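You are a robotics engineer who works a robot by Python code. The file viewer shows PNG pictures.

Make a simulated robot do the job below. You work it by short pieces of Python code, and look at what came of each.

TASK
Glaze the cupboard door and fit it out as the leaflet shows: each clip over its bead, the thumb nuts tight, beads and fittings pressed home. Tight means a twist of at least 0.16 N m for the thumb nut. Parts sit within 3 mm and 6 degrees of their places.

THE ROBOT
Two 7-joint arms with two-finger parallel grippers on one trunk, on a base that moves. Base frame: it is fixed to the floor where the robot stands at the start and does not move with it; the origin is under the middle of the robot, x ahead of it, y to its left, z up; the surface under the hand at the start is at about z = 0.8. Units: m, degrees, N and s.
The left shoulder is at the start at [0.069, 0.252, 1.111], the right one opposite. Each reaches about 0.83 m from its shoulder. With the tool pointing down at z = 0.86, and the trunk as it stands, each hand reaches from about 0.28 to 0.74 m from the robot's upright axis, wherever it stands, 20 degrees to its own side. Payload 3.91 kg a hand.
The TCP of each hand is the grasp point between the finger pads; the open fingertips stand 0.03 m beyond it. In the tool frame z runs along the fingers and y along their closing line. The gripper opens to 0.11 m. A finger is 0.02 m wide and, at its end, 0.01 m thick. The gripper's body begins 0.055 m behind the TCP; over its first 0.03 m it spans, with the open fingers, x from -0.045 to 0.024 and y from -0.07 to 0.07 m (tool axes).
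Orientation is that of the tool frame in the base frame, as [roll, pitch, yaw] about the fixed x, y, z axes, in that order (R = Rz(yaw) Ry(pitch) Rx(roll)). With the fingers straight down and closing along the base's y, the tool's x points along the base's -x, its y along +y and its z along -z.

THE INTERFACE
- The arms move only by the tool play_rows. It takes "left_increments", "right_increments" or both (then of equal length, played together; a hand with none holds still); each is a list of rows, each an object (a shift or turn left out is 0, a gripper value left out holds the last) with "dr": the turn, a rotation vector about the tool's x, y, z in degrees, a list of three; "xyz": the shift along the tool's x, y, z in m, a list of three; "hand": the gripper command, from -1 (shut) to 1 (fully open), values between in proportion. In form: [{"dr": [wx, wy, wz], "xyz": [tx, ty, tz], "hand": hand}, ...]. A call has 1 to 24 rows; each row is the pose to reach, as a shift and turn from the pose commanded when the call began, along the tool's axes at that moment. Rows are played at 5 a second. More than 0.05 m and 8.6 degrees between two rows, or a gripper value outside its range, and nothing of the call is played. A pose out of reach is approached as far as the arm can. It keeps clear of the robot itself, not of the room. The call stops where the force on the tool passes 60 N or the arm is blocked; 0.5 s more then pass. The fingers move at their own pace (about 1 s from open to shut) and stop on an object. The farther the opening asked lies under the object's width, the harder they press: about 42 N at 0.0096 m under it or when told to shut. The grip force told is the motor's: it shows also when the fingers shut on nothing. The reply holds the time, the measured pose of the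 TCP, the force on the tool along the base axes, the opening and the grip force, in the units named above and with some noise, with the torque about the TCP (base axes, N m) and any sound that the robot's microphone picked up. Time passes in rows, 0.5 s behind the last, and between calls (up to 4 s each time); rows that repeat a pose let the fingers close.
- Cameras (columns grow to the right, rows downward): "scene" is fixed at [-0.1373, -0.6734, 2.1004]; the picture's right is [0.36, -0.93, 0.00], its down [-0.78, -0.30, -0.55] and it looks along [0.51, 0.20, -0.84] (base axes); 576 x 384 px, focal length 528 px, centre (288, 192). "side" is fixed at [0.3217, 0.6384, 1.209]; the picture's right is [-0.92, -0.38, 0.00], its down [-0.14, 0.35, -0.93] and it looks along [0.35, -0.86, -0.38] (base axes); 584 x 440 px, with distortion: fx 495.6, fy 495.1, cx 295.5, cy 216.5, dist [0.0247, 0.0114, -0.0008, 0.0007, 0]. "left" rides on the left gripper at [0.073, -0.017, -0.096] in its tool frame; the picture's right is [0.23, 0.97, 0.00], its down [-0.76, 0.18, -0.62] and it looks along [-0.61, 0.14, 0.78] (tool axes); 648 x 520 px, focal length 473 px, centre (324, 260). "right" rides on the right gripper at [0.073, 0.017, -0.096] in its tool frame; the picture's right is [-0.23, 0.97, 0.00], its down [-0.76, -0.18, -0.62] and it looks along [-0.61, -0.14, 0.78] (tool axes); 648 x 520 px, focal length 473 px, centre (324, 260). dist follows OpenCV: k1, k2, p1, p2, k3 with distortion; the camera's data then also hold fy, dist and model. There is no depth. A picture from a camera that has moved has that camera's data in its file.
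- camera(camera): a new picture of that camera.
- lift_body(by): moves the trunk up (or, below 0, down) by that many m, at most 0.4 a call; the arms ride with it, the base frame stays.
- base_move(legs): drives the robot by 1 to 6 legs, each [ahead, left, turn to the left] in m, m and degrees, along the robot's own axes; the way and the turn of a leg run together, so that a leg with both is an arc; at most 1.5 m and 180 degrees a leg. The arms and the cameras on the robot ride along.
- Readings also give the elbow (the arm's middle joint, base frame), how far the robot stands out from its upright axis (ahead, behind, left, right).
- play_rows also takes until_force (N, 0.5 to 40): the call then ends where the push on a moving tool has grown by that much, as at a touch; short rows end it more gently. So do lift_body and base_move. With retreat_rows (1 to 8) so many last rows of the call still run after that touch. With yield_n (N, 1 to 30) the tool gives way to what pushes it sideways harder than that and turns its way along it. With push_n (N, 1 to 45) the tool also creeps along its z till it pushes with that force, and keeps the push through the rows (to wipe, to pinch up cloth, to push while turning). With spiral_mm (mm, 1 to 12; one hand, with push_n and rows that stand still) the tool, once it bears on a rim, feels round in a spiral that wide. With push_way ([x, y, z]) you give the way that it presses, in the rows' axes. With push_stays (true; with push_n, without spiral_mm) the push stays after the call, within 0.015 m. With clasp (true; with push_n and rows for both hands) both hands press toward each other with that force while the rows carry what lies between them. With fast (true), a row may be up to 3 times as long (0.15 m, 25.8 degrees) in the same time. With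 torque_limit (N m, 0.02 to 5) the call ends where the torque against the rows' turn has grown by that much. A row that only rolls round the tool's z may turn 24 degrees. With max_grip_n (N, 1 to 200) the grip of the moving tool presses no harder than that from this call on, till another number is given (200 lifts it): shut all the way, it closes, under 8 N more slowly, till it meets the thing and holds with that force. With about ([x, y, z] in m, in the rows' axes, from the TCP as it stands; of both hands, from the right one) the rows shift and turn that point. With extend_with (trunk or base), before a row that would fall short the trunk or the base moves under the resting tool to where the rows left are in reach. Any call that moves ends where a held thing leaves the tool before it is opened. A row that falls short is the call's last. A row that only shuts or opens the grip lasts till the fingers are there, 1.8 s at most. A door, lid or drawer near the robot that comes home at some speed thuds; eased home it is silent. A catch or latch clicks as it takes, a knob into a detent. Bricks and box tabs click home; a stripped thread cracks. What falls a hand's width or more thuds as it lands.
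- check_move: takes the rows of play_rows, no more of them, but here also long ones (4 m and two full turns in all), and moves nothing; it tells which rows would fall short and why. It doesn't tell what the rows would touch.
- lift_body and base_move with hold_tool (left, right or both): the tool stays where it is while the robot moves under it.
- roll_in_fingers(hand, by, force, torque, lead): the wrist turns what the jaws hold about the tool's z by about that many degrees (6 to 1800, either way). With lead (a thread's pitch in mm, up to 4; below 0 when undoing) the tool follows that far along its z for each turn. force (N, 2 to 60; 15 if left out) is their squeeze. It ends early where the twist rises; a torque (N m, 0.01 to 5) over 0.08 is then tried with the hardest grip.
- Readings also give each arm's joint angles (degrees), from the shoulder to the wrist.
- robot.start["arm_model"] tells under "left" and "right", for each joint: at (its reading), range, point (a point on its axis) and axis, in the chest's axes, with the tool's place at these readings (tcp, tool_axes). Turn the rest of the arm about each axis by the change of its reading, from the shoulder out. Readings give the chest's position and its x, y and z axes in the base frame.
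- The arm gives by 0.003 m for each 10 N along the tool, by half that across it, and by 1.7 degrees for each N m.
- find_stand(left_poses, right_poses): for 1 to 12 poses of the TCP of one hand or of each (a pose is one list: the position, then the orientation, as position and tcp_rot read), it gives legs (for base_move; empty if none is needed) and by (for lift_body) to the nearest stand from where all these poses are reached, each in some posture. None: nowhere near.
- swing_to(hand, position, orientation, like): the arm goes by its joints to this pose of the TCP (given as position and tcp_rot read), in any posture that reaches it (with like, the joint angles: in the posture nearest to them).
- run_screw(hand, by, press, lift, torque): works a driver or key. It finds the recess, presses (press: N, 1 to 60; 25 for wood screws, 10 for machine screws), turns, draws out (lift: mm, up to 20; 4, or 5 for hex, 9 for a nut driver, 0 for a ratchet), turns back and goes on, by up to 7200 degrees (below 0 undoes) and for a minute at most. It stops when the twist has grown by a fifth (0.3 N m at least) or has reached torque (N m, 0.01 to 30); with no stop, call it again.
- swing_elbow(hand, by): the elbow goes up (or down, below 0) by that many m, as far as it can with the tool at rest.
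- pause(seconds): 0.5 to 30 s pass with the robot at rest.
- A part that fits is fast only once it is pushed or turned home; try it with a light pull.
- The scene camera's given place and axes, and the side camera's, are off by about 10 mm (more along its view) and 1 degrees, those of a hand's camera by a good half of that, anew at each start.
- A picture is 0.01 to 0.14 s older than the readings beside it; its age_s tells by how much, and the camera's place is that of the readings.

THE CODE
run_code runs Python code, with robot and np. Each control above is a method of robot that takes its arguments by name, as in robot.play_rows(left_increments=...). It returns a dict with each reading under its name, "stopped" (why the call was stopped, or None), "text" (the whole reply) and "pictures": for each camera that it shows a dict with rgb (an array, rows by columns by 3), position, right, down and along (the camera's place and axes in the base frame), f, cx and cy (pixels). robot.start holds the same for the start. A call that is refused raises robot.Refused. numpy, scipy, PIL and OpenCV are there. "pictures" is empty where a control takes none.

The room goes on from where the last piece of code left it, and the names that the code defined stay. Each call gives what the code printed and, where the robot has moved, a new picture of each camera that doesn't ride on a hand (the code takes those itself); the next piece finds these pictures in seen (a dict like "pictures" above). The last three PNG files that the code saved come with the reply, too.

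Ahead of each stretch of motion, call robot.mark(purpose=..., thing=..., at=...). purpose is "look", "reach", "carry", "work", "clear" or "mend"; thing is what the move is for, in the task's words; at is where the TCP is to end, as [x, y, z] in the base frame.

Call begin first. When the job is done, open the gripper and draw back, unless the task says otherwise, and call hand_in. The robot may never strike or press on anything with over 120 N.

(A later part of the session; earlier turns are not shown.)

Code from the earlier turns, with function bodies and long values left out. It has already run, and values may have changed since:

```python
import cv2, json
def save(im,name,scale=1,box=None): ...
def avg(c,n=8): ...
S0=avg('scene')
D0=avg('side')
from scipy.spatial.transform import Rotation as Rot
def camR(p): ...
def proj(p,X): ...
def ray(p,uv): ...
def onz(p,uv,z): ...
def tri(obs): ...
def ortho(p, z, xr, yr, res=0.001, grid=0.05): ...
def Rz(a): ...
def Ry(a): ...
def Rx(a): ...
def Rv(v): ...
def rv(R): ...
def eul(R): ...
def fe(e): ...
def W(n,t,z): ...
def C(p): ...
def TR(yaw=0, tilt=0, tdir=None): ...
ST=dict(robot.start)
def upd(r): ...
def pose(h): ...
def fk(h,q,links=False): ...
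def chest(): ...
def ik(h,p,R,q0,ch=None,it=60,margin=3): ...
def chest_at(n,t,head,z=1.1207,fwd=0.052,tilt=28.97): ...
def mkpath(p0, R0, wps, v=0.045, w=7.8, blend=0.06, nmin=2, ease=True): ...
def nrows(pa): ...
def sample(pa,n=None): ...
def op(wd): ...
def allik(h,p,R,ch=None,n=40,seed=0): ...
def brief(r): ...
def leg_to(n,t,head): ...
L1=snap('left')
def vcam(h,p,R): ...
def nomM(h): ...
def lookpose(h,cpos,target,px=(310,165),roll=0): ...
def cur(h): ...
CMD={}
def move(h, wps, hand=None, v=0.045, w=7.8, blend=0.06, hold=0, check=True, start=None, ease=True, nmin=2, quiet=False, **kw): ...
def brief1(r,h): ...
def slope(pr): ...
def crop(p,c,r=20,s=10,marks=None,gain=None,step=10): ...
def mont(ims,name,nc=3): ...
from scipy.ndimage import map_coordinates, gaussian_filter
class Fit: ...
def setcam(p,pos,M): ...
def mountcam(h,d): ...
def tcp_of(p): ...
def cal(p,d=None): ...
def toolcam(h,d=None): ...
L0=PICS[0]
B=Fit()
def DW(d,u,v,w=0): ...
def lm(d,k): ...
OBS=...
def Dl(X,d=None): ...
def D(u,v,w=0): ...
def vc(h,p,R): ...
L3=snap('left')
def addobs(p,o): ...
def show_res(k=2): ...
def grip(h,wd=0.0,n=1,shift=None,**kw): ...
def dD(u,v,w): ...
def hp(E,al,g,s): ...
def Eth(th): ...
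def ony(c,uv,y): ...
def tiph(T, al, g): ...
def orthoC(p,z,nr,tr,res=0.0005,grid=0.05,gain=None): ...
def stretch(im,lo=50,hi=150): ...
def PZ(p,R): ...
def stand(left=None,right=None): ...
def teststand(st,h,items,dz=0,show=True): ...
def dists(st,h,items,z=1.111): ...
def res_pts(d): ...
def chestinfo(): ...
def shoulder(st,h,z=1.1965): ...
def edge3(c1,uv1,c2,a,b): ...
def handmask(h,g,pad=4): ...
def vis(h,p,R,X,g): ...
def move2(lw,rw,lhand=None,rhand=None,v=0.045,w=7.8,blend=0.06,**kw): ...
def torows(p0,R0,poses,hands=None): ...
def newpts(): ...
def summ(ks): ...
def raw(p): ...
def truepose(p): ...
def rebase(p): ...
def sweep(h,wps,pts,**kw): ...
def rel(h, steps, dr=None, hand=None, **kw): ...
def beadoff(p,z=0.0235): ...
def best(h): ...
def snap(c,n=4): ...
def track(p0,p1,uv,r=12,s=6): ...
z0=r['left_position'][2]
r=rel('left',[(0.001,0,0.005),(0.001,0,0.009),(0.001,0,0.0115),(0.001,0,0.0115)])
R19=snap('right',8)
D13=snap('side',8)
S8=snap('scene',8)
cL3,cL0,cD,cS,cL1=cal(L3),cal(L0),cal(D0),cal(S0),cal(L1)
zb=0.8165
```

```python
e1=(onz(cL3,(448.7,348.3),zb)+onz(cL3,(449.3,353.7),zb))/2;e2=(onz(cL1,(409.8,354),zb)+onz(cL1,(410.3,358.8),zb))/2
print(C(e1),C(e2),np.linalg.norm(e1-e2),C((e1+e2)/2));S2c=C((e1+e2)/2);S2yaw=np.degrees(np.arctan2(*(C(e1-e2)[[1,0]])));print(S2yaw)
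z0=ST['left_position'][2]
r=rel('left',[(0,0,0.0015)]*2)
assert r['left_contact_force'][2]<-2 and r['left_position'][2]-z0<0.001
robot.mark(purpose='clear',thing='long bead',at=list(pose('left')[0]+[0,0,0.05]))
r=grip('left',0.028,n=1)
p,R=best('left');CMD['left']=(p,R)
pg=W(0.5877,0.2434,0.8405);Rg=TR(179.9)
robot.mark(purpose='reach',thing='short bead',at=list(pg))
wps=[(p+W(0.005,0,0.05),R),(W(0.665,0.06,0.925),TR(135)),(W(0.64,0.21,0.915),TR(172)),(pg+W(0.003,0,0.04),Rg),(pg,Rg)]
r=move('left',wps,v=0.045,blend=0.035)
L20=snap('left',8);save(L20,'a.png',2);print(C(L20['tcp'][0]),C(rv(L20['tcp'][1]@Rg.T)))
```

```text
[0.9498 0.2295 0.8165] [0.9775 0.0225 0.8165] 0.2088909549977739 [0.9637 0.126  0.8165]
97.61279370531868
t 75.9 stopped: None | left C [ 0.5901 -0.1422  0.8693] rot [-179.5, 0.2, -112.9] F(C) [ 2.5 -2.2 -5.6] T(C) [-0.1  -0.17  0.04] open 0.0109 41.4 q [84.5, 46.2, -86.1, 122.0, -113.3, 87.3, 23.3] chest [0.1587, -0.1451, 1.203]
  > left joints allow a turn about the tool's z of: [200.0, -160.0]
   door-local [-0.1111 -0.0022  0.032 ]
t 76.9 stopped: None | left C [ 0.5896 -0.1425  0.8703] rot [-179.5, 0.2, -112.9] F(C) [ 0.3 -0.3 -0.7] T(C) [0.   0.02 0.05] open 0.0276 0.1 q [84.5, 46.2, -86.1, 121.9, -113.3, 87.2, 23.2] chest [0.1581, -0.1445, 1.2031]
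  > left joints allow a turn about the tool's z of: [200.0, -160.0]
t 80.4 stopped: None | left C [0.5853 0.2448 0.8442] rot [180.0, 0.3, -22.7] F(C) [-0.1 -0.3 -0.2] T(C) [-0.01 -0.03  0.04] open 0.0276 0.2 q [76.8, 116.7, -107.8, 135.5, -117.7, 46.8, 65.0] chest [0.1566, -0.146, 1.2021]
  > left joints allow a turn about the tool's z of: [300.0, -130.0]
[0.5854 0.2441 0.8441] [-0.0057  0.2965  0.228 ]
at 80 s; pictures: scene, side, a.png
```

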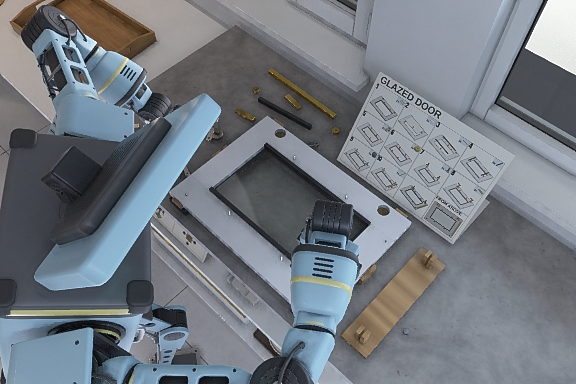

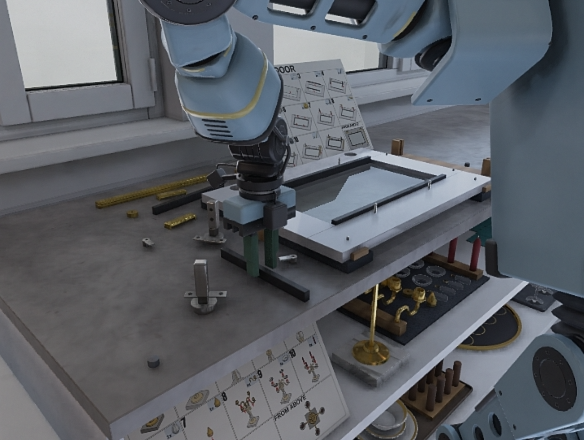

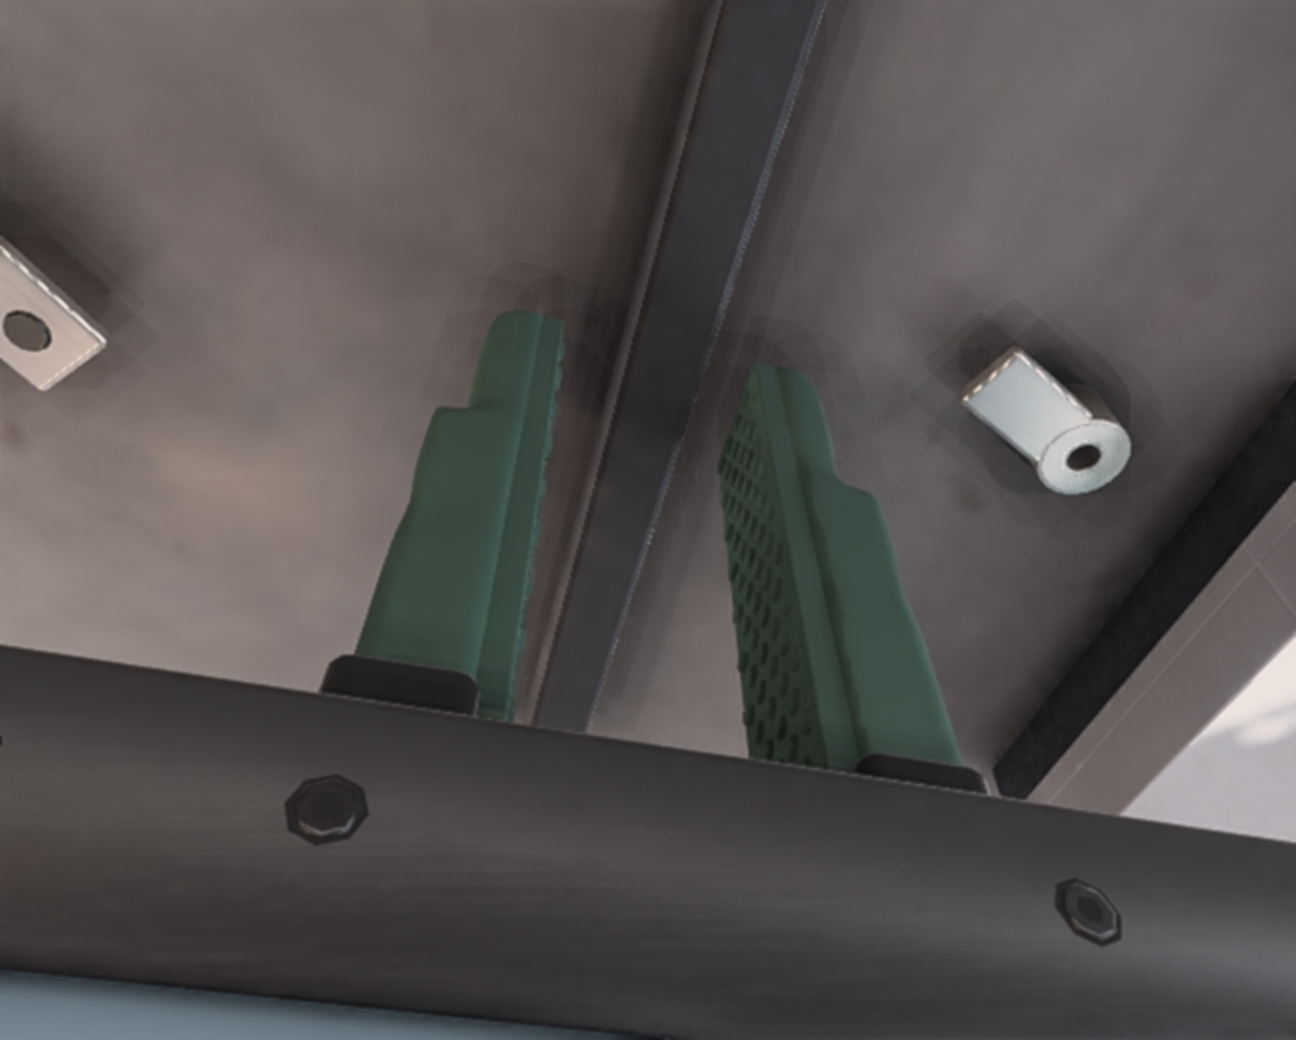

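```python
addobs(L20,{'c1':(541.3,228.7)});B.solve(res_pts);show_res(1);rebase(L20);p,R=CMD['left'];print(C(p))
zt=p[2]-zb
ed=[onz(toolcam('left'),uv,zt) for uv in[(361.5,0),(413,0),(267,362),(293.5,366)]];print(np.round(ed,4).tolist(),zt)
yoff=np.mean([e[1] for e in ed]);xoff=(R.T@(W(0.5877,0.2434,0)-p))[0]
r=robot.play_rows(left_increments=[{'xyz':[float(xoff),float(yoff),float(zt-0.0235)]},{'xyz':[float(xoff),float(yoff),float(zt-0.0235)],'hand':-1},{'xyz':[float(xoff),float(yoff),float(zt-0.0235)],'hand':-1},{'xyz':[float(xoff),float(yoff),float(zt-0.0235)],'hand':-1}]);brief1(r,'left')
CMD['left']=(p+R@np.array([xoff,yoff,zt-0.0235]),R)
L21=snap('left',4)
addobs(L21,{'c1':tuple(np.array((541.3,228.7))+track(L20,L21,(541,228),r=20,s=16))});B.solve(res_pts);show_res(1);pt,Rt_=truepose(L21);print(C(pt),'bead centre in tool',Rt_.T@(W(0.5877,0.2434,zb)-pt))
```

```text
47 {'c1': [-0.0, -0.0]} [ 0.      0.     -0.      0.0009 -0.0002 -0.0002]
[0.5853 0.2441 0.8441]
[[0.0561, -0.0042, 0.0276], [0.059, 0.0076, 0.0276], [-0.0795, -0.0041, 0.0276], [-0.0795, 0.007, 0.0276]] 0.02756280062367822
t 81.5 stopped: None | left C [0.5931 0.2407 0.8397] rot [-180.0, 0.5, -22.8] F(C) [ 0.5 -0.7  2.5] T(C) [ 0.04 -0.01  0.04] open 0.0108 42.3 q [76.9, 115.1, -107.6, 134.2, -117.4, 47.0, 65.3] chest [0.1567, -0.1461, 1.2021]
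  > left joints allow a turn about the tool's z of: [300.0, -130.0]
Traceback (most recent call last):
  File "code77", line 9, in <module>
    addobs(L21,{'c1':tuple(np.array((541.3,228.7))+track(L20,L21,(541,228),r=20,s=16))});B.solve(res_pts);show_res(1);pt,Rt_=truepose(L21);print(C(pt),'bead centre in tool',Rt_.T@(W(0.5877,0.2434,zb)-pt))
                                                                                         ~~~~~~~^^^^^^^^^
  File "code19", line 16, in solve
    o=least_squares(f,np.concatenate([s.v[k] for k in ks]),x_scale='jac',loss='soft_l1',f_scale=2.0,**kw)
ValueError: Residuals are not finite in the initial point.
at 82 s; pictures: scene, side
```

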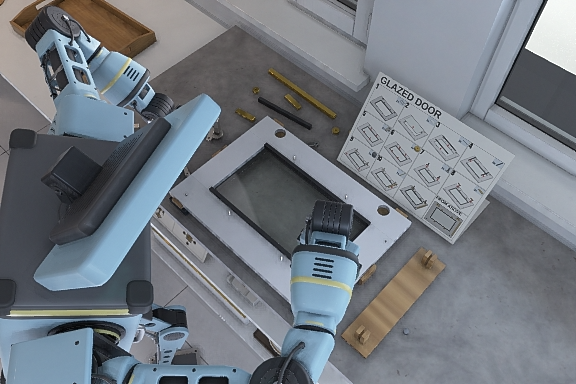

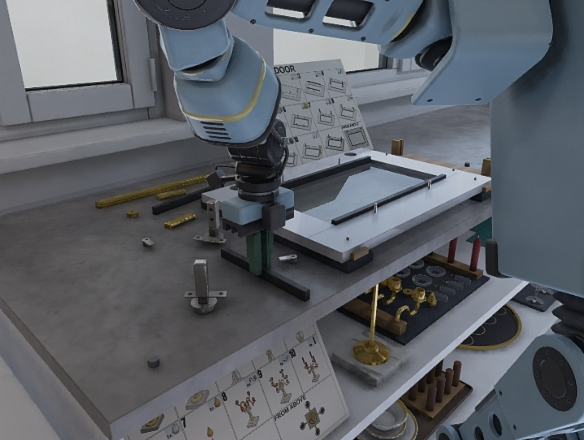

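```python
OBS.pop()
pr=proj(cal(L21),B.v['c1']);print(pr)
def hole(p,uv,r=9,dark=True):
    # centroid of the dark blob nearest uv
    g=gaussian_filter(p['rgb'].astype(np.float32).mean(2),0.6);x,y=int(uv[0]),int(uv[1]);R_=r*2
    a=g[y-R_:y+R_+1,x-R_:x+R_+1];a=a if dark else -a
    a=cv2.resize(a,None,fx=4,fy=4,interpolation=cv2.INTER_CUBIC);yy,xx=np.mgrid[:a.shape[0],:a.shape[1]];c0=(R_+0.5)*4
    near=np.hypot(xx-c0,yy-c0)<r*4;lo=a[near].min();hi=np.percentile(a[near],85)
    n,lab=cv2.connectedComponents((a<(lo+hi)/2).astype(np.uint8));k=lab[near][np.argmin(a[near])];m=lab==k
    return np.array([x-R_+(xx[m].mean()+0.5)/4,y-R_+(yy[m].mean()+0.5)/4]),np.sqrt(m.sum()/np.pi)/4
uv,rad=hole(L21,pr,11);print(uv,rad,hole(L20,(541,228),11))
addobs(L21,{'c1':tuple(uv)});B.solve(res_pts);show_res(1);pt,Rt_=truepose(L21);print(C(pt),'bead centre in tool',Rt_.T@(W(0.5877,0.2434,zb)-pt))
def sample(pa,n=None):
    n=n or nrows(pa); wt=np.ones(n)
    if pa['ease'] and n>=5: wt[0]=0.6;wt[-3:]=(0.7,0.35,0.1)
    elif pa['ease'] and n>=3: wt[0]=0.7;wt[-1]=0.25
    ss=np.cumsum(wt)/wt.sum()*pa['s'][-1]; out=[]
    for s in ss:
        p=np.array([np.interp(s,pa['s'],pa['p'][:,j]) for j in range(3)]);q=np.array([np.interp(s,pa['s'],pa['q'][:,j]) for j in range(4)])
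        out.append((p,Rot.from_quat(q).as_matrix(),np.interp(s,pa['s'],pa['seg'])))
    return out
def nrows(pa):
    s=pa['s'][-1]
    if not pa['ease']: return max(pa['nmin'],int(np.ceil(s)))
    return max(pa['nmin'],int(np.ceil(s+2.25)) if s>1.9 else int(np.ceil(s+1.05)))
```

```text
[527.8801 251.6715]
[529.9561 250.7278] 7.280013464932681 (array([542.1373, 228.8174]), np.float64(7.331751634451869))
48 {'c1': [-0.0, 0.0]} [-0.0002  0.0005 -0.      0.0036  0.0012 -0.0067]
[0.5924 0.2418 0.8396] bead centre in tool [-0.0045 -0.0016  0.0231]
at 82 s; pictures: none, as the robot has not moved
```

```python
CMD['left']=(pt-[0,0,0.0007],Rt_);p,R=CMD['left'];dy=B.v['door'][2]
ph=D(0.0045+0.002,0.1918,0.057);Rt=Rv(dD(0,-1.6,0))@TR(180+dy)
robot.mark(purpose='carry',thing='short bead',at=list(D(0.0045,0.196,0.031)))
wps=[(p+W(0.005,0,0.065),R),(W(0.635,0.17,0.92),TR(180)),(ph+[0,0,0.02],Rt),(ph,Rt)]
sweep('left',wps,[(0.1,0,0.04),(-0.109,0,0.04)],v=0.04,blend=0.03)
r=move('left',wps,v=0.04,blend=0.03)
L22=snap('left',8);D14=snap('side',8);S9=snap('scene',8)
p,R=L22['tcp'];print(Dl(p),C(rv(R@TR(180+dy).T)))
bc=np.array([p+R@np.array([x-0.0045,y,z]) for x in(0.104,-0.104) for y in(0.00575,-0.00575) for z in(0.0231,0.0401)]);print(Dl(bc).round(4))
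mont([crop(D14,(260,186),12,20,proj(cal(D14),bc),gain=0.6),crop(D14,(326,213),12,20,proj(cal(D14),bc),gain=0.6),crop(S9,(213,183),12,20,proj(cal(S9),bc),gain=0.6)],'a.png',3)
save(L22,'b.png',2)
```

```text
0.35 [[0.694, 0.242, 0.821], [0.485, 0.242, 0.822]]
0.99 [[0.7, 0.236, 0.857], [0.491, 0.236, 0.858]]
1.5 [[0.716, 0.206, 0.872], [0.507, 0.206, 0.872]]
1.95 [[0.734, 0.173, 0.878], [0.525, 0.173, 0.878]]
2.24 [[0.753, 0.141, 0.879], [0.544, 0.141, 0.878]]
2.51 [[0.773, 0.109, 0.878], [0.564, 0.109, 0.875]]
2.78 [[0.793, 0.077, 0.878], [0.584, 0.077, 0.873]]
3.06 [[0.807, 0.055, 0.872], [0.598, 0.056, 0.866]]
3.81 [[0.809, 0.051, 0.861], [0.6, 0.052, 0.855]]
4.0 [[0.809, 0.051, 0.857], [0.6, 0.052, 0.851]]
t 83.8 stopped: None | left C [0.7082 0.0527 0.8952] rot [-179.8, -1.7, -22.8] F(C) [ 0.2 -0.2 -0.4] T(C) [-0.01 -0.01  0.  ] open 0.0108 42.0 q [79.5, 83.2, -79.1, 123.2, -105.5, 75.7, 79.4] chest [0.1572, -0.1451, 1.2035]
  > left joints allow a turn about the tool's z of: [250.0, -90.0]
[0.0058 0.1929 0.0571] [ 0.1905 -1.6708  0.1236]
[[ 0.106   0.1875  0.0369]
 [ 0.1065  0.1875  0.0199]
 [ 0.106   0.199   0.037 ]
 [ 0.1064  0.199   0.02  ]
 [-0.1019  0.187   0.0309]
 [-0.1014  0.1871  0.0139]
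 [-0.102   0.1985  0.0309]
 [-0.1015  0.1986  0.0139]]
at 84 s; pictures: scene, side, a.png, b.png
```

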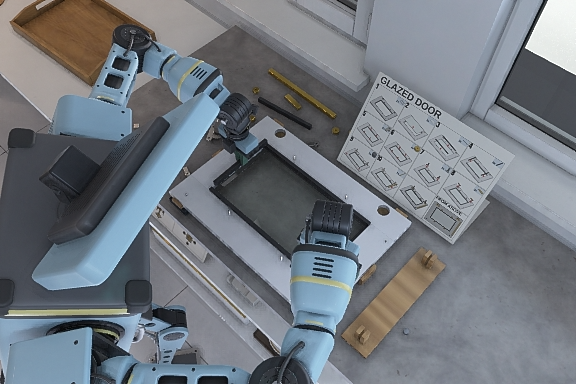

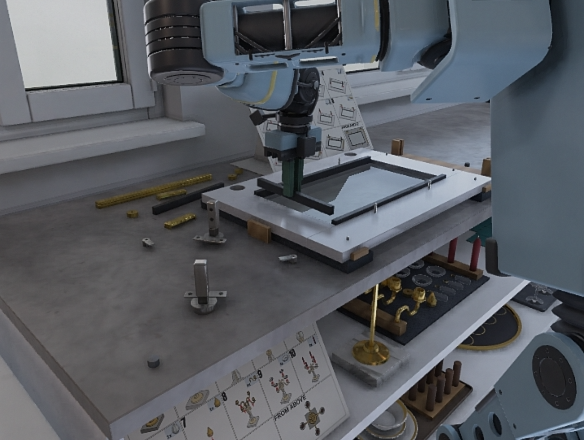

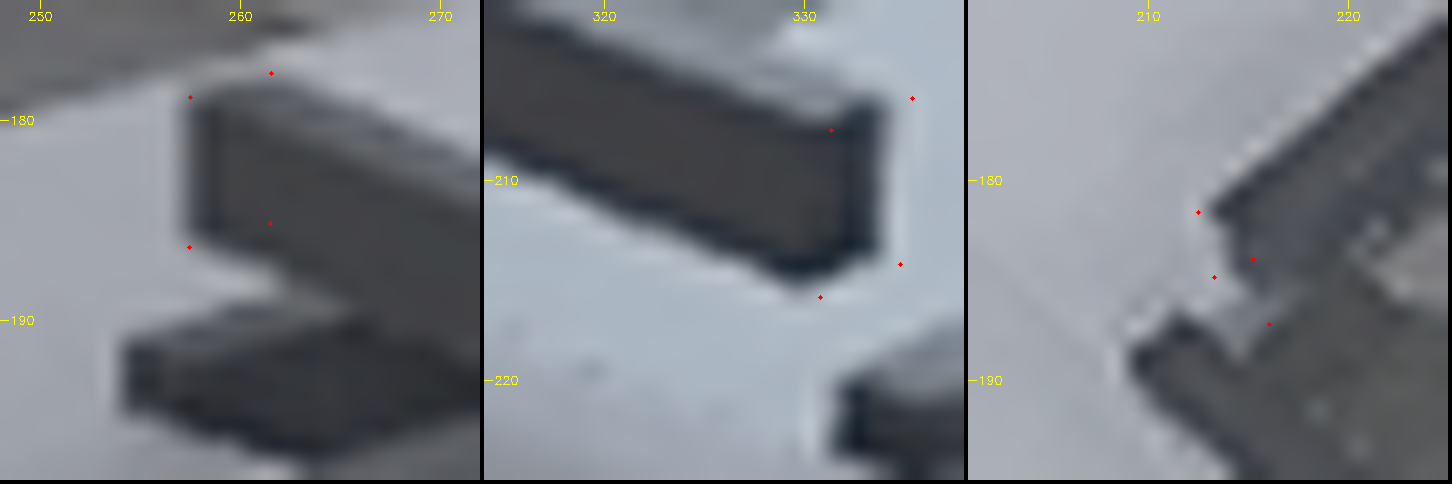

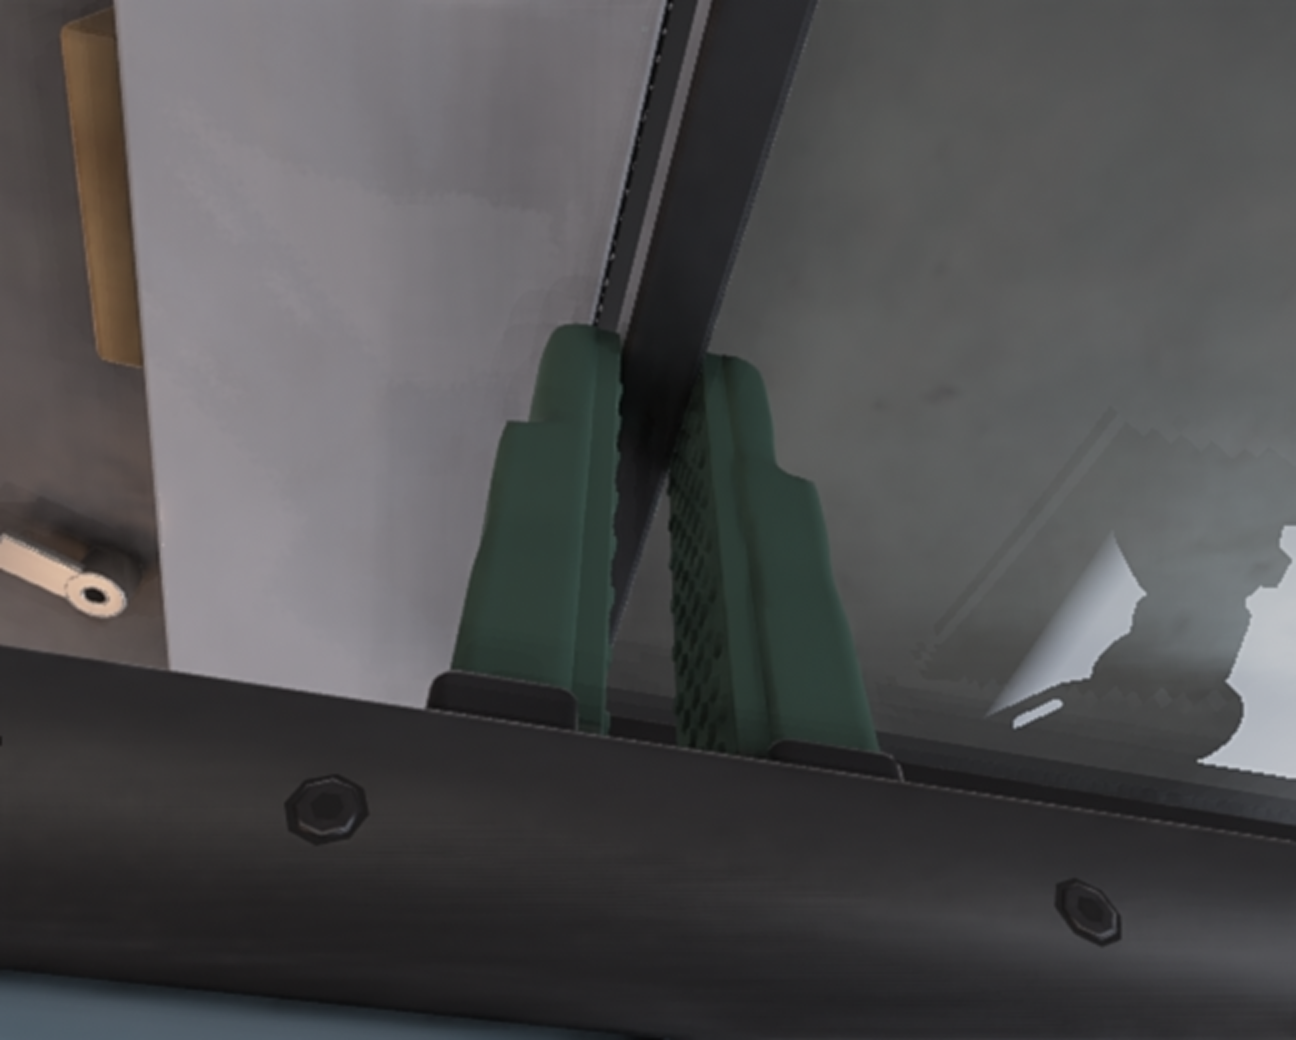

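```python
def relR(h,steps,**kw):
    # steps: (u,v,w, ru,rv,rw) in the door's axes from the commanded pose, one per row
    p0,R0=CMD.get(h) or best(h)
    rows=[{'xyz':[float(x) for x in R0.T@dD(*s[:3])],'dr':[float(x) for x in R0.T@dD(*s[3:6])]} for s in steps]
    r=robot.play_rows(**{h+'_increments':rows},**kw);brief1(r,h);print('   door-local',Dl(r[h+'_position']).round(4))
    if not r['stopped'] and 'push_n' not in kw and 'yield_n' not in kw: CMD[h]=(p0+dD(*steps[-1][:3]),Rv(dD(*steps[-1][3:6]))@R0)
    else: CMD.pop(h,None)
    return r
st=[(-0.001,-0.0005,-0.003,0,0,0),(-0.002,-0.0005,-0.006,0,0,0),(-0.003,-0.0005,-0.0085,0,0,0),(-0.0038,-0.0005,-0.0105,0,0.2,0),(-0.0038,-0.0005,-0.0125,0,0.7,0),(-0.0038,-0.0005,-0.0145,0,1.2,0),(-0.0036,0,-0.017,0,1.6,0),(-0.0036,0,-0.020,0,1.6,0),(-0.0036,0,-0.023,0,1.6,0),(-0.0036,0,-0.025,0,1.6,0),(-0.0036,0,-0.0265,0,1.6,0)]
r=relR('left',st,until_force=7)
D14=snap('side',8);L23=snap('left',4)
mont([crop(D14,(260,192),12,20,gain=0.6),crop(D14,(328,219),12,20,gain=0.6),crop(L23,(330,90),80,3,gain=0.6,step=20)],'a.png',3)
```

```text
t 86.2 stopped: stopped in row 10 (left hand): the force on the tool changed by as much as was asked; the commanded pose now lies on the row's line, as far along as the tool got | left C [0.7062 0.0507 0.88  ] rot [180.0, -0.8, -22.8] F(C) [0.3 0.5 0.9] T(C) [ 0.01 -0.2  -0.03] open 0.0108 42.1 q [77.6, 82.2, -79.7, 121.9, -106.3, 73.7, 79.4] chest [0.1569, -0.1451, 1.2035]
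  > left joints allow a turn about the tool's z of: [250.0, -90.0]
  > stopped in row 10 (left hand): the force on the tool changed by as much as was asked; the commanded pose now lies on the row's line, as far along as the tool got
   door-local [0.0046 0.191  0.0427]
at 86 s; pictures: scene, side, a.png
```

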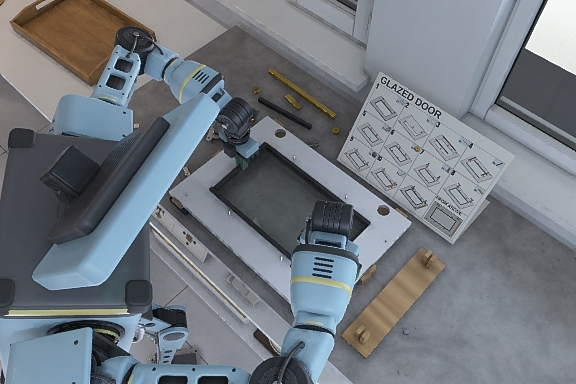

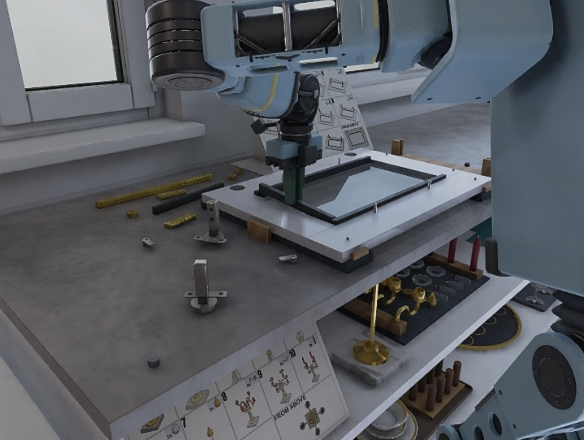

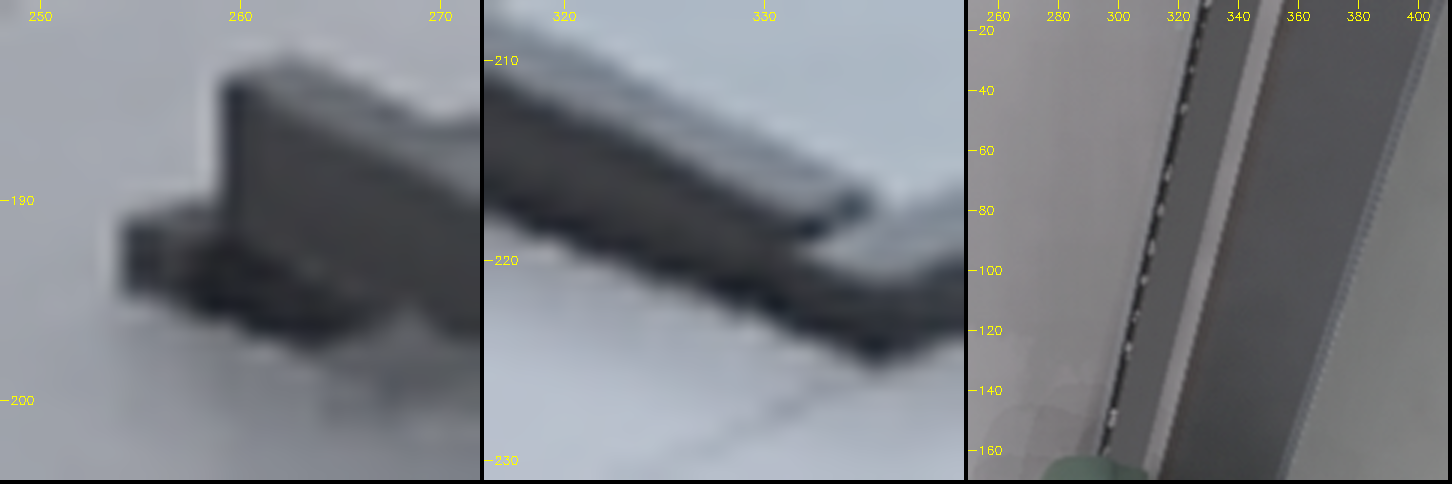

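```python
r=relR('left',[(-0.001*i,0,0.0003,0,0,0) for i in range(1,6)],until_force=4)
D14=snap('side',8);L23=snap('left',4)
mont([crop(D14,(260,192),12,20,gain=0.6),crop(D14,(328,219),12,20,gain=0.6),crop(L23,(330,90),80,3,gain=0.6,step=20)],'a.png',3)
```

```text
t 87.8 stopped: stopped in row 5 (left hand): the force on the tool changed by as much as was asked; the commanded pose now lies on the row's line, as far along as the tool got | left C [0.7033 0.0529 0.8783] rot [179.9, 0.0, -22.7] F(C) [ 1.4  0.  -0.9] T(C) [-0.   -0.07  0.  ] open 0.0108 42.2 q [77.4, 82.3, -79.6, 121.9, -105.8, 73.6, 79.1] chest [0.1573, -0.1452, 1.2035]
  > left joints allow a turn about the tool's z of: [250.0, -90.0]
  > stopped in row 5 (left hand): the force on the tool changed by as much as was asked; the commanded pose now lies on the row's line, as far along as the tool got
   door-local [0.0016 0.1931 0.041 ]
at 88 s; pictures: scene, side, a.png
```

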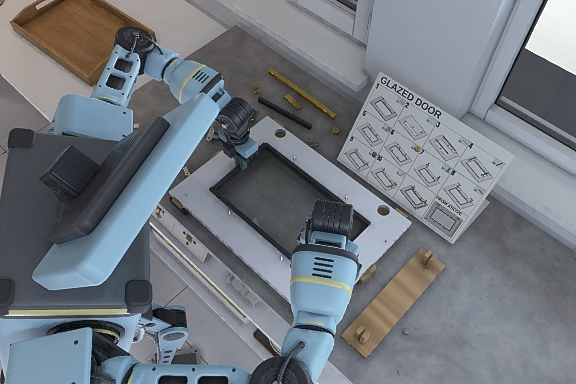

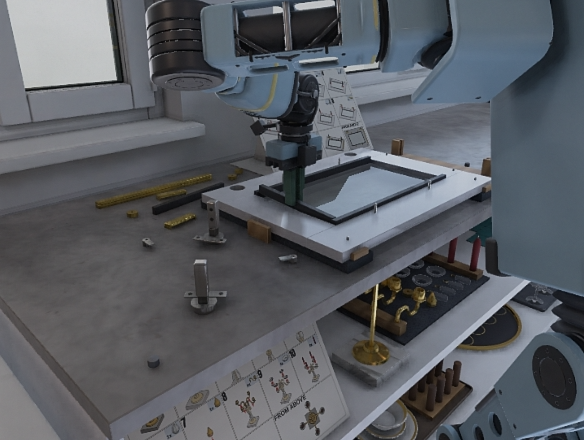

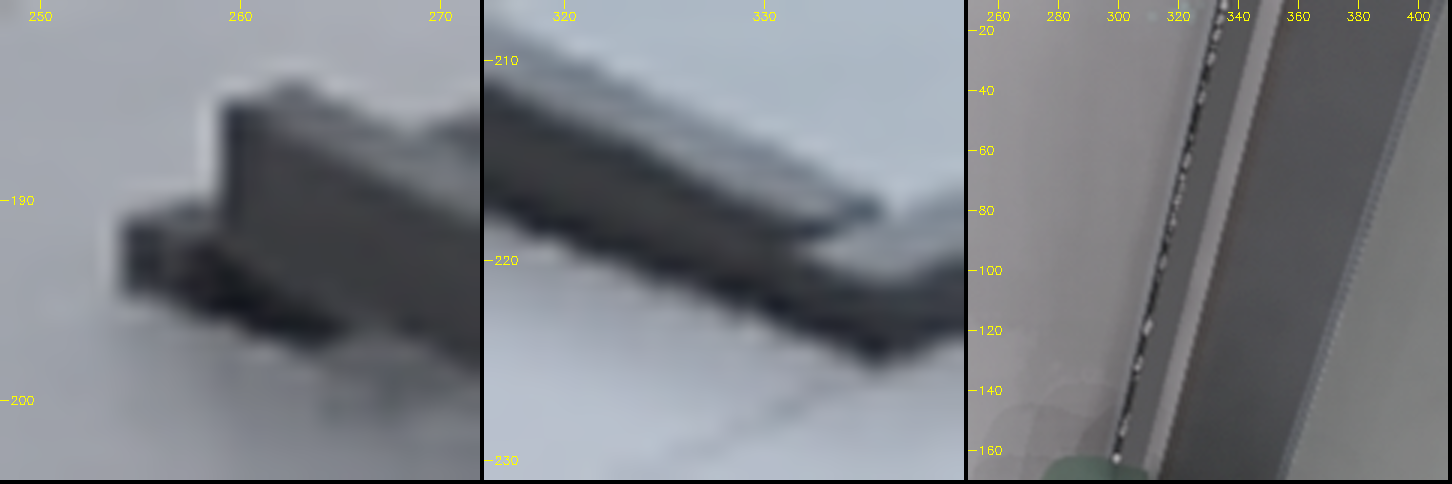

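```python
st=[(0.0002,0,-0.0015,0,0.6,0),(0.0008,0,-0.003,0,1.2,0),(0.0013,0,-0.0045,0,1.8,0),(0.0017,0,-0.006,0,2.4,0),(0.002,0,-0.0075,0,2.9,0),(0.0022,0,-0.009,0,3.0,0),(0.0022,0,-0.0105,0,3.0,0)]
r=relR('left',st,until_force=8)
D14=snap('side',8);L23=snap('left',4)
mont([crop(D14,(260,192),12,20,gain=0.6),crop(D14,(328,219),12,20,gain=0.6),crop(L23,(330,90),80,3,gain=0.6,step=20)],'a.png',3)
```

```text
t 90.0 stopped: stopped in row 7 (left hand): the force on the tool changed by as much as was asked; the commanded pose now lies on the row's line, as far along as the tool got | left C [0.7071 0.0517 0.8691] rot [179.8, 3.3, -22.9] F(C) [0.4 0.5 0.8] T(C) [0.04 0.14 0.03] open 0.0108 42.6 q [76.9, 81.1, -79.6, 118.6, -102.1, 73.5, 75.9] chest [0.1571, -0.1451, 1.2035]
  > left joints allow a turn about the tool's z of: [240.0, -90.0]
  > stopped in row 7 (left hand): the force on the tool changed by as much as was asked; the commanded pose now lies on the row's line, as far along as the tool got
   door-local [0.0055 0.1919 0.0318]
at 90 s; pictures: scene, side, a.png
```

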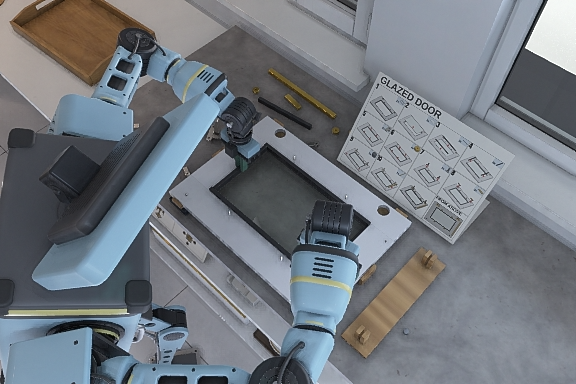

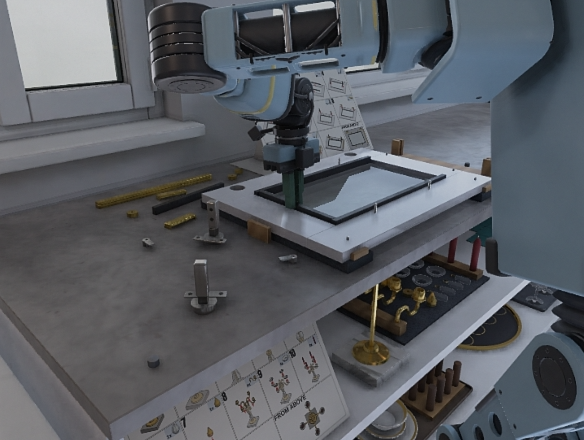

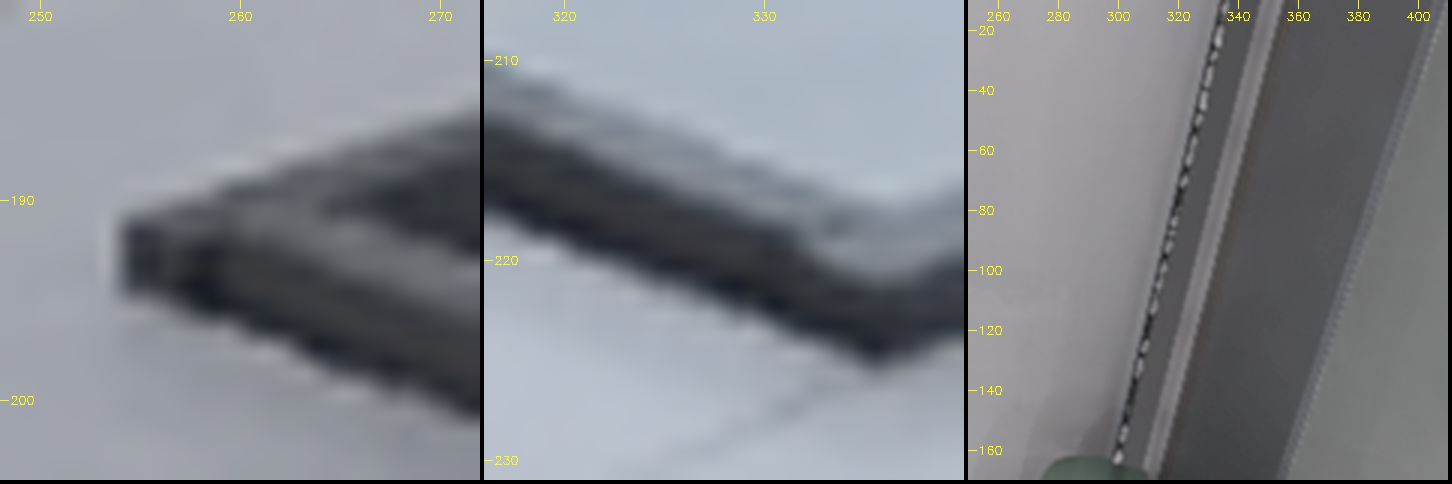

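```python
robot.mark(purpose='work',thing='short bead',at=list(D(0.005,0.196,0.031)))
r=relR('left',[(0,0.0013,0,0,-0.2,0),(0,0.0026,-0.0003,0,-0.4,0),(0,0.0039,-0.0006,0,-0.4,0),(0,0.005,-0.001,0,-0.4,0),(0,0.0052,-0.004,0,-0.4,0),(0,0.0052,-0.008,0,-0.4,0),(0,0.0052,-0.009,0,-0.4,0),(0,0.0052,-0.009,0,-0.4,0)])
z0=r['left_position'][2];f=r['left_contact_force'][2]
up=(f+5)/2400
r=rel('left',[(0,-0.0005,up*0.45),(0,-0.0005,up*0.85),(0,-0.0005,up),(0,-0.0005,up)])
print(r['left_position'][2]-z0)
D14=snap('side',8);L23=snap('left',4)
mont([crop(D14,(260,192),12,20,gain=0.6),crop(D14,(328,219),12,20,gain=0.6),crop(L23,(330,90),80,3,gain=0.6,step=20)],'a.png',3)
```

```text
t 91.6 stopped: None | left C [0.7053 0.0551 0.8683] rot [179.9, 2.9, -22.7] F(C) [-2.9  0.1 23.4] T(C) [0.2  0.37 0.05] open 0.0108 41.7 q [76.4, 81.5, -79.5, 118.5, -102.6, 73.1, 75.7] chest [0.1546, -0.1439, 1.2033]
  > left joints allow a turn about the tool's z of: [240.0, -90.0]
   door-local [0.0037 0.1954 0.031 ]
t 92.5 stopped: None | left C [0.7058 0.0556 0.872 ] rot [180.0, 2.5, -22.9] F(C) [-1.2 -1.3 -0.9] T(C) [-0.07  0.04 -0.02] open 0.0108 42.2 q [76.5, 82.0, -79.1, 119.3, -102.7, 73.4, 75.9] chest [0.1569, -0.1446, 1.2033]
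  > left joints allow a turn about the tool's z of: [240.0, -90.0]
   door-local [0.0042 0.1958 0.0347]
0.0037000000000000366
at 93 s; pictures: scene, side, a.png
```

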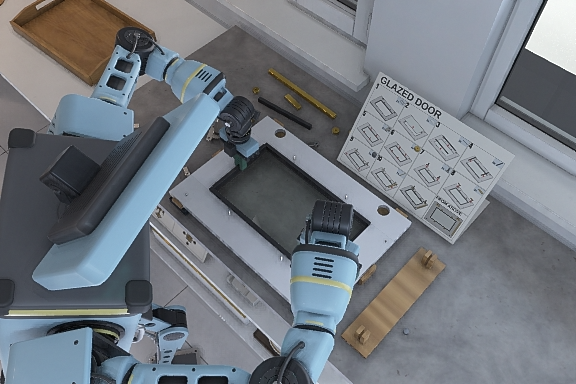

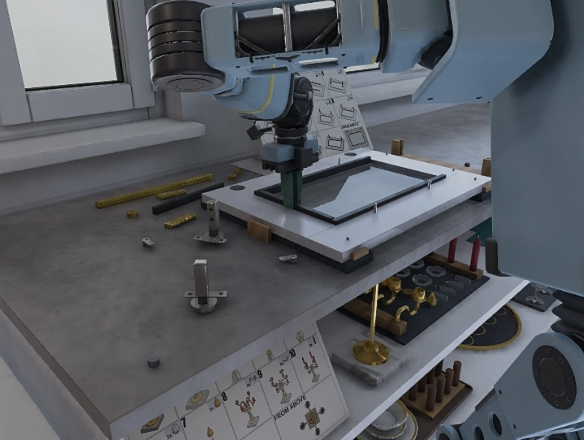

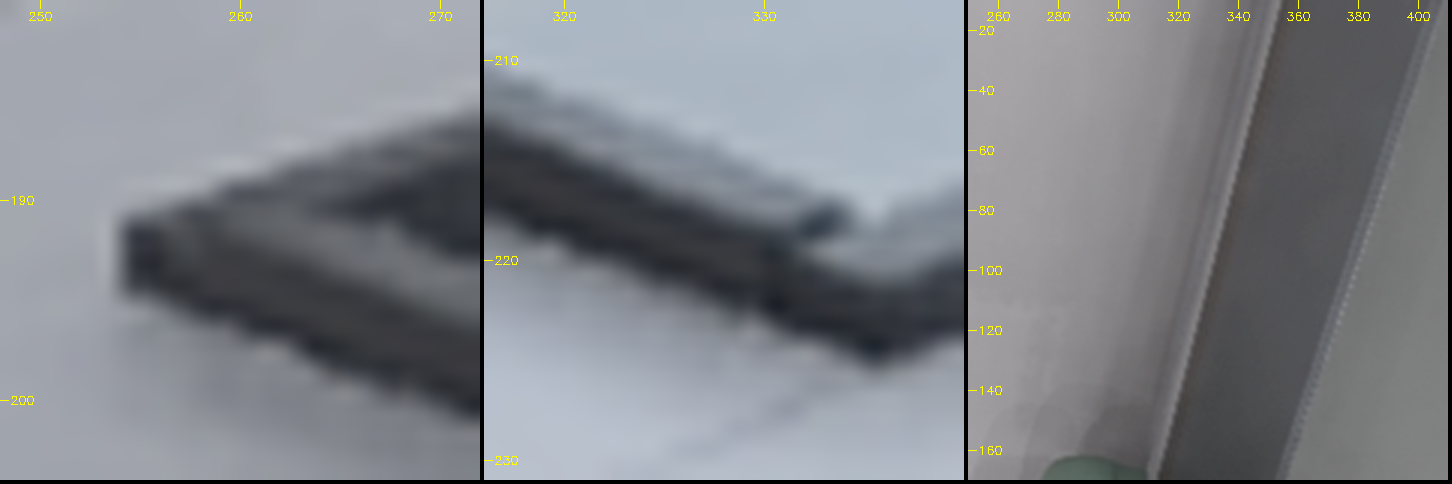

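```python
robot.mark(purpose='mend',thing='short bead',at=list(D(0.004,0.196,0.031)))
r=relR('left',[(-0.0008,0,-0.002,0,0,0),(-0.001,0,-0.004,0,0,0),(-0.001,0.001,-0.0048,0,0,0),(-0.001,0.002,-0.005,0,0,0),(-0.001,0.003,-0.005,0,0,0),(-0.001,0.003,-0.008,0,0,0),(-0.001,0.003,-0.012,0,0,0),(-0.001,0.003,-0.012,0,0,0)])
D14=snap('side',8);L23=snap('left',4);S9=snap('scene',8)
mont([crop(D14,(260,192),12,20,gain=0.6),crop(D14,(328,219),12,20,gain=0.6),crop(L23,(330,90),80,3,gain=0.6,step=20)],'a.png',3)
```

```text
t 94.3 stopped: None | left C [0.7062 0.0559 0.8692] rot [179.8, 2.7, -22.6] F(C) [-1.  -5.  20.9] T(C) [0.11 0.26 0.05] open 0.0108 42.0 q [75.9, 81.8, -79.1, 118.8, -102.8, 72.9, 75.8] chest [0.1549, -0.1455, 1.2035]
  > left joints allow a turn about the tool's z of: [240.0, -90.0]
  > heard: snap
   door-local [0.0046 0.1962 0.0319]
at 94 s; pictures: scene, side, a.png
```

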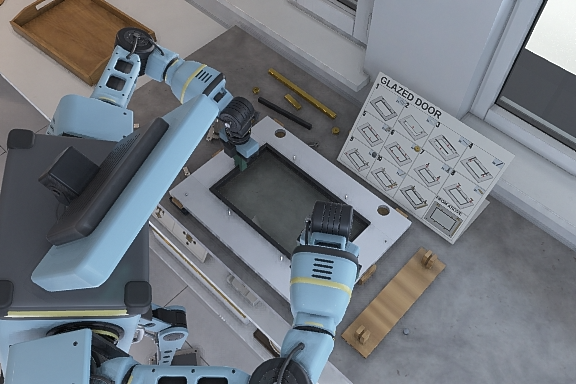

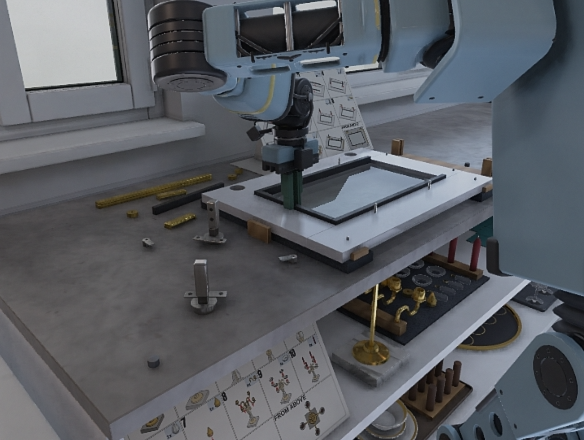

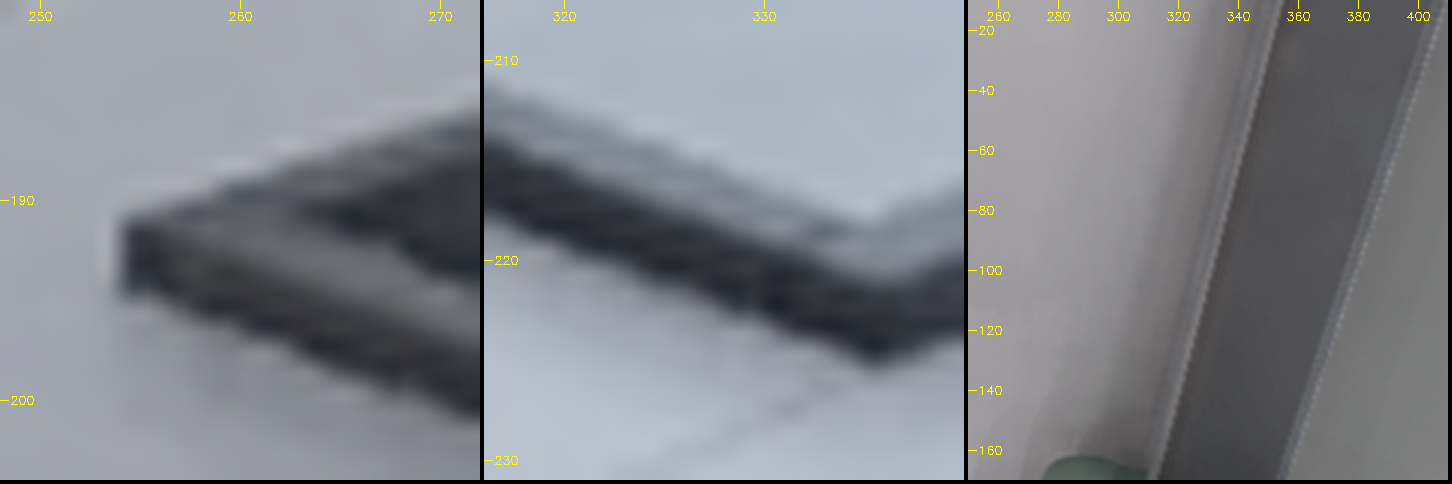

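```python
def pulltest(h,lat=(0,0),k=3000,target=5):
    f=ST[h+'_contact_force'][2];z0=ST[h+'_position'][2];up=(f+target)/k
    r=rel(h,[(lat[0]*0.5,lat[1]*0.5,up*0.45),(lat[0],lat[1],up*0.85),(lat[0],lat[1],up),(lat[0],lat[1],up)])
    dz=r[h+'_position'][2]-z0;print('pull',r[h+'_contact_force'][2],'rise',round(dz,4));return r[h+'_contact_force'][2],dz
robot.mark(purpose='work',thing='short bead',at=list(D(0.004,0.196,0.033)))
f,dz=pulltest('left',(0,-0.002),k=2700)
assert f<-2 and dz<0.0015
robot.mark(purpose='clear',thing='short bead',at=list(pose('left')[0]+[0,0,0.05]))
r=grip('left',0.028,n=1)
p,R=best('left');CMD['left']=(p,R)
pg=W(S2c[0],S2c[1],0.8405);Rg=TR(S2yaw)
robot.mark(purpose='reach',thing='short bead',at=list(pg))
wps=[(p+W(0.005,0,0.05),R),(W(0.86,0.095,0.925),TR(125)),(pg+W(-0.003,0,0.05),Rg),(pg,Rg)]
r=move('left',wps,v=0.045,blend=0.035)
L24=snap('left',8);save(L24,'a.png',2);print(C(L24['tcp'][0]),C(rv(L24['tcp'][1]@Rg.T)))
```

```text
t 95.2 stopped: None | left C [0.7051 0.0552 0.8703] rot [179.6, 2.6, -22.9] F(C) [ 1.3 -5.  -1.1] T(C) [-0.18 -0.03  0.04] open 0.0109 41.9 q [75.9, 82.2, -78.9, 119.5, -103.0, 72.7, 76.1] chest [0.1555, -0.1449, 1.2039]
  > left joints allow a turn about the tool's z of: [240.0, -90.0]
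  > heard: pop
   door-local [0.0034 0.1955 0.033 ]
pull -1.1 rise 0.0011
Traceback (most recent call last):
  File "code85", line 8, in <module>
    assert f<-2 and dz<0.0015
           ^^^^^^^^^^^^^^^^^^
AssertionError
at 95 s; pictures: scene, side
```

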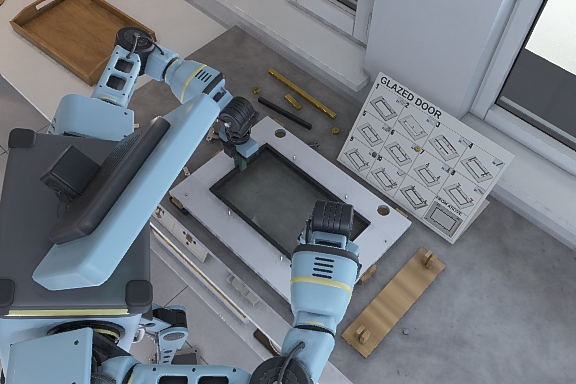

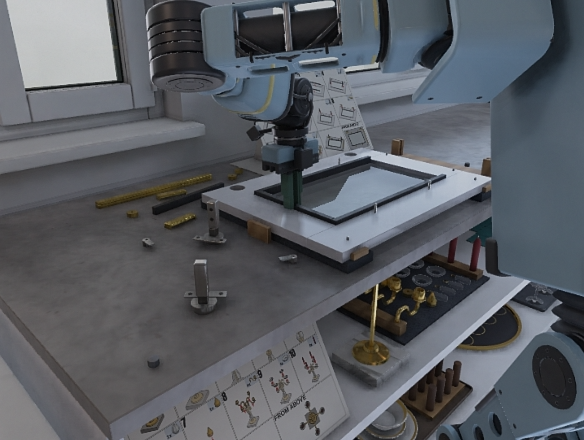

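```python
robot.mark(purpose='mend',thing='short bead',at=list(D(0.004,0.196,0.031)))
st=[(0.0003,-0.0015,0.003,0,0,0),(0.0005,-0.002,0.007,0,0,0),(0.0005,-0.002,0.008,0,0.2,0),(0.0005,-0.0015,0.004,0,0.2,0),(0.0005,-0.001,0.001,0,0.2,0),(0.0005,-0.0005,-0.0015,0,0.2,0),(0.0005,-0.0005,-0.003,0,0.2,0),(0.0005,-0.0005,-0.006,0,0.2,0),(0.0005,-0.0005,-0.009,0,0.2,0),(0.0005,-0.0005,-0.009,0,0.2,0)]
r=relR('left',st)
D14=snap('side',8);L23=snap('left',4)
mont([crop(D14,(260,192),12,20,gain=0.6),crop(D14,(328,219),12,20,gain=0.6),crop(L23,(330,90),80,3,gain=0.6,step=20)],'a.png',3)
```

```text
t 97.3 stopped: None | left C [0.7059 0.0559 0.8688] rot [-179.9, 2.5, -22.7] F(C) [ 1.3  0.9 22.4] T(C) [ 0.17  0.2  -0.05] open 0.0109 42.0 q [75.4, 81.6, -78.5, 118.9, -103.1, 73.3, 76.1] chest [0.1556, -0.1447, 1.2036]
  > left joints allow a turn about the tool's z of: [240.0, -90.0]
  > heard: snap
   door-local [0.0042 0.1962 0.0315]
at 97 s; pictures: scene, side, a.png
```

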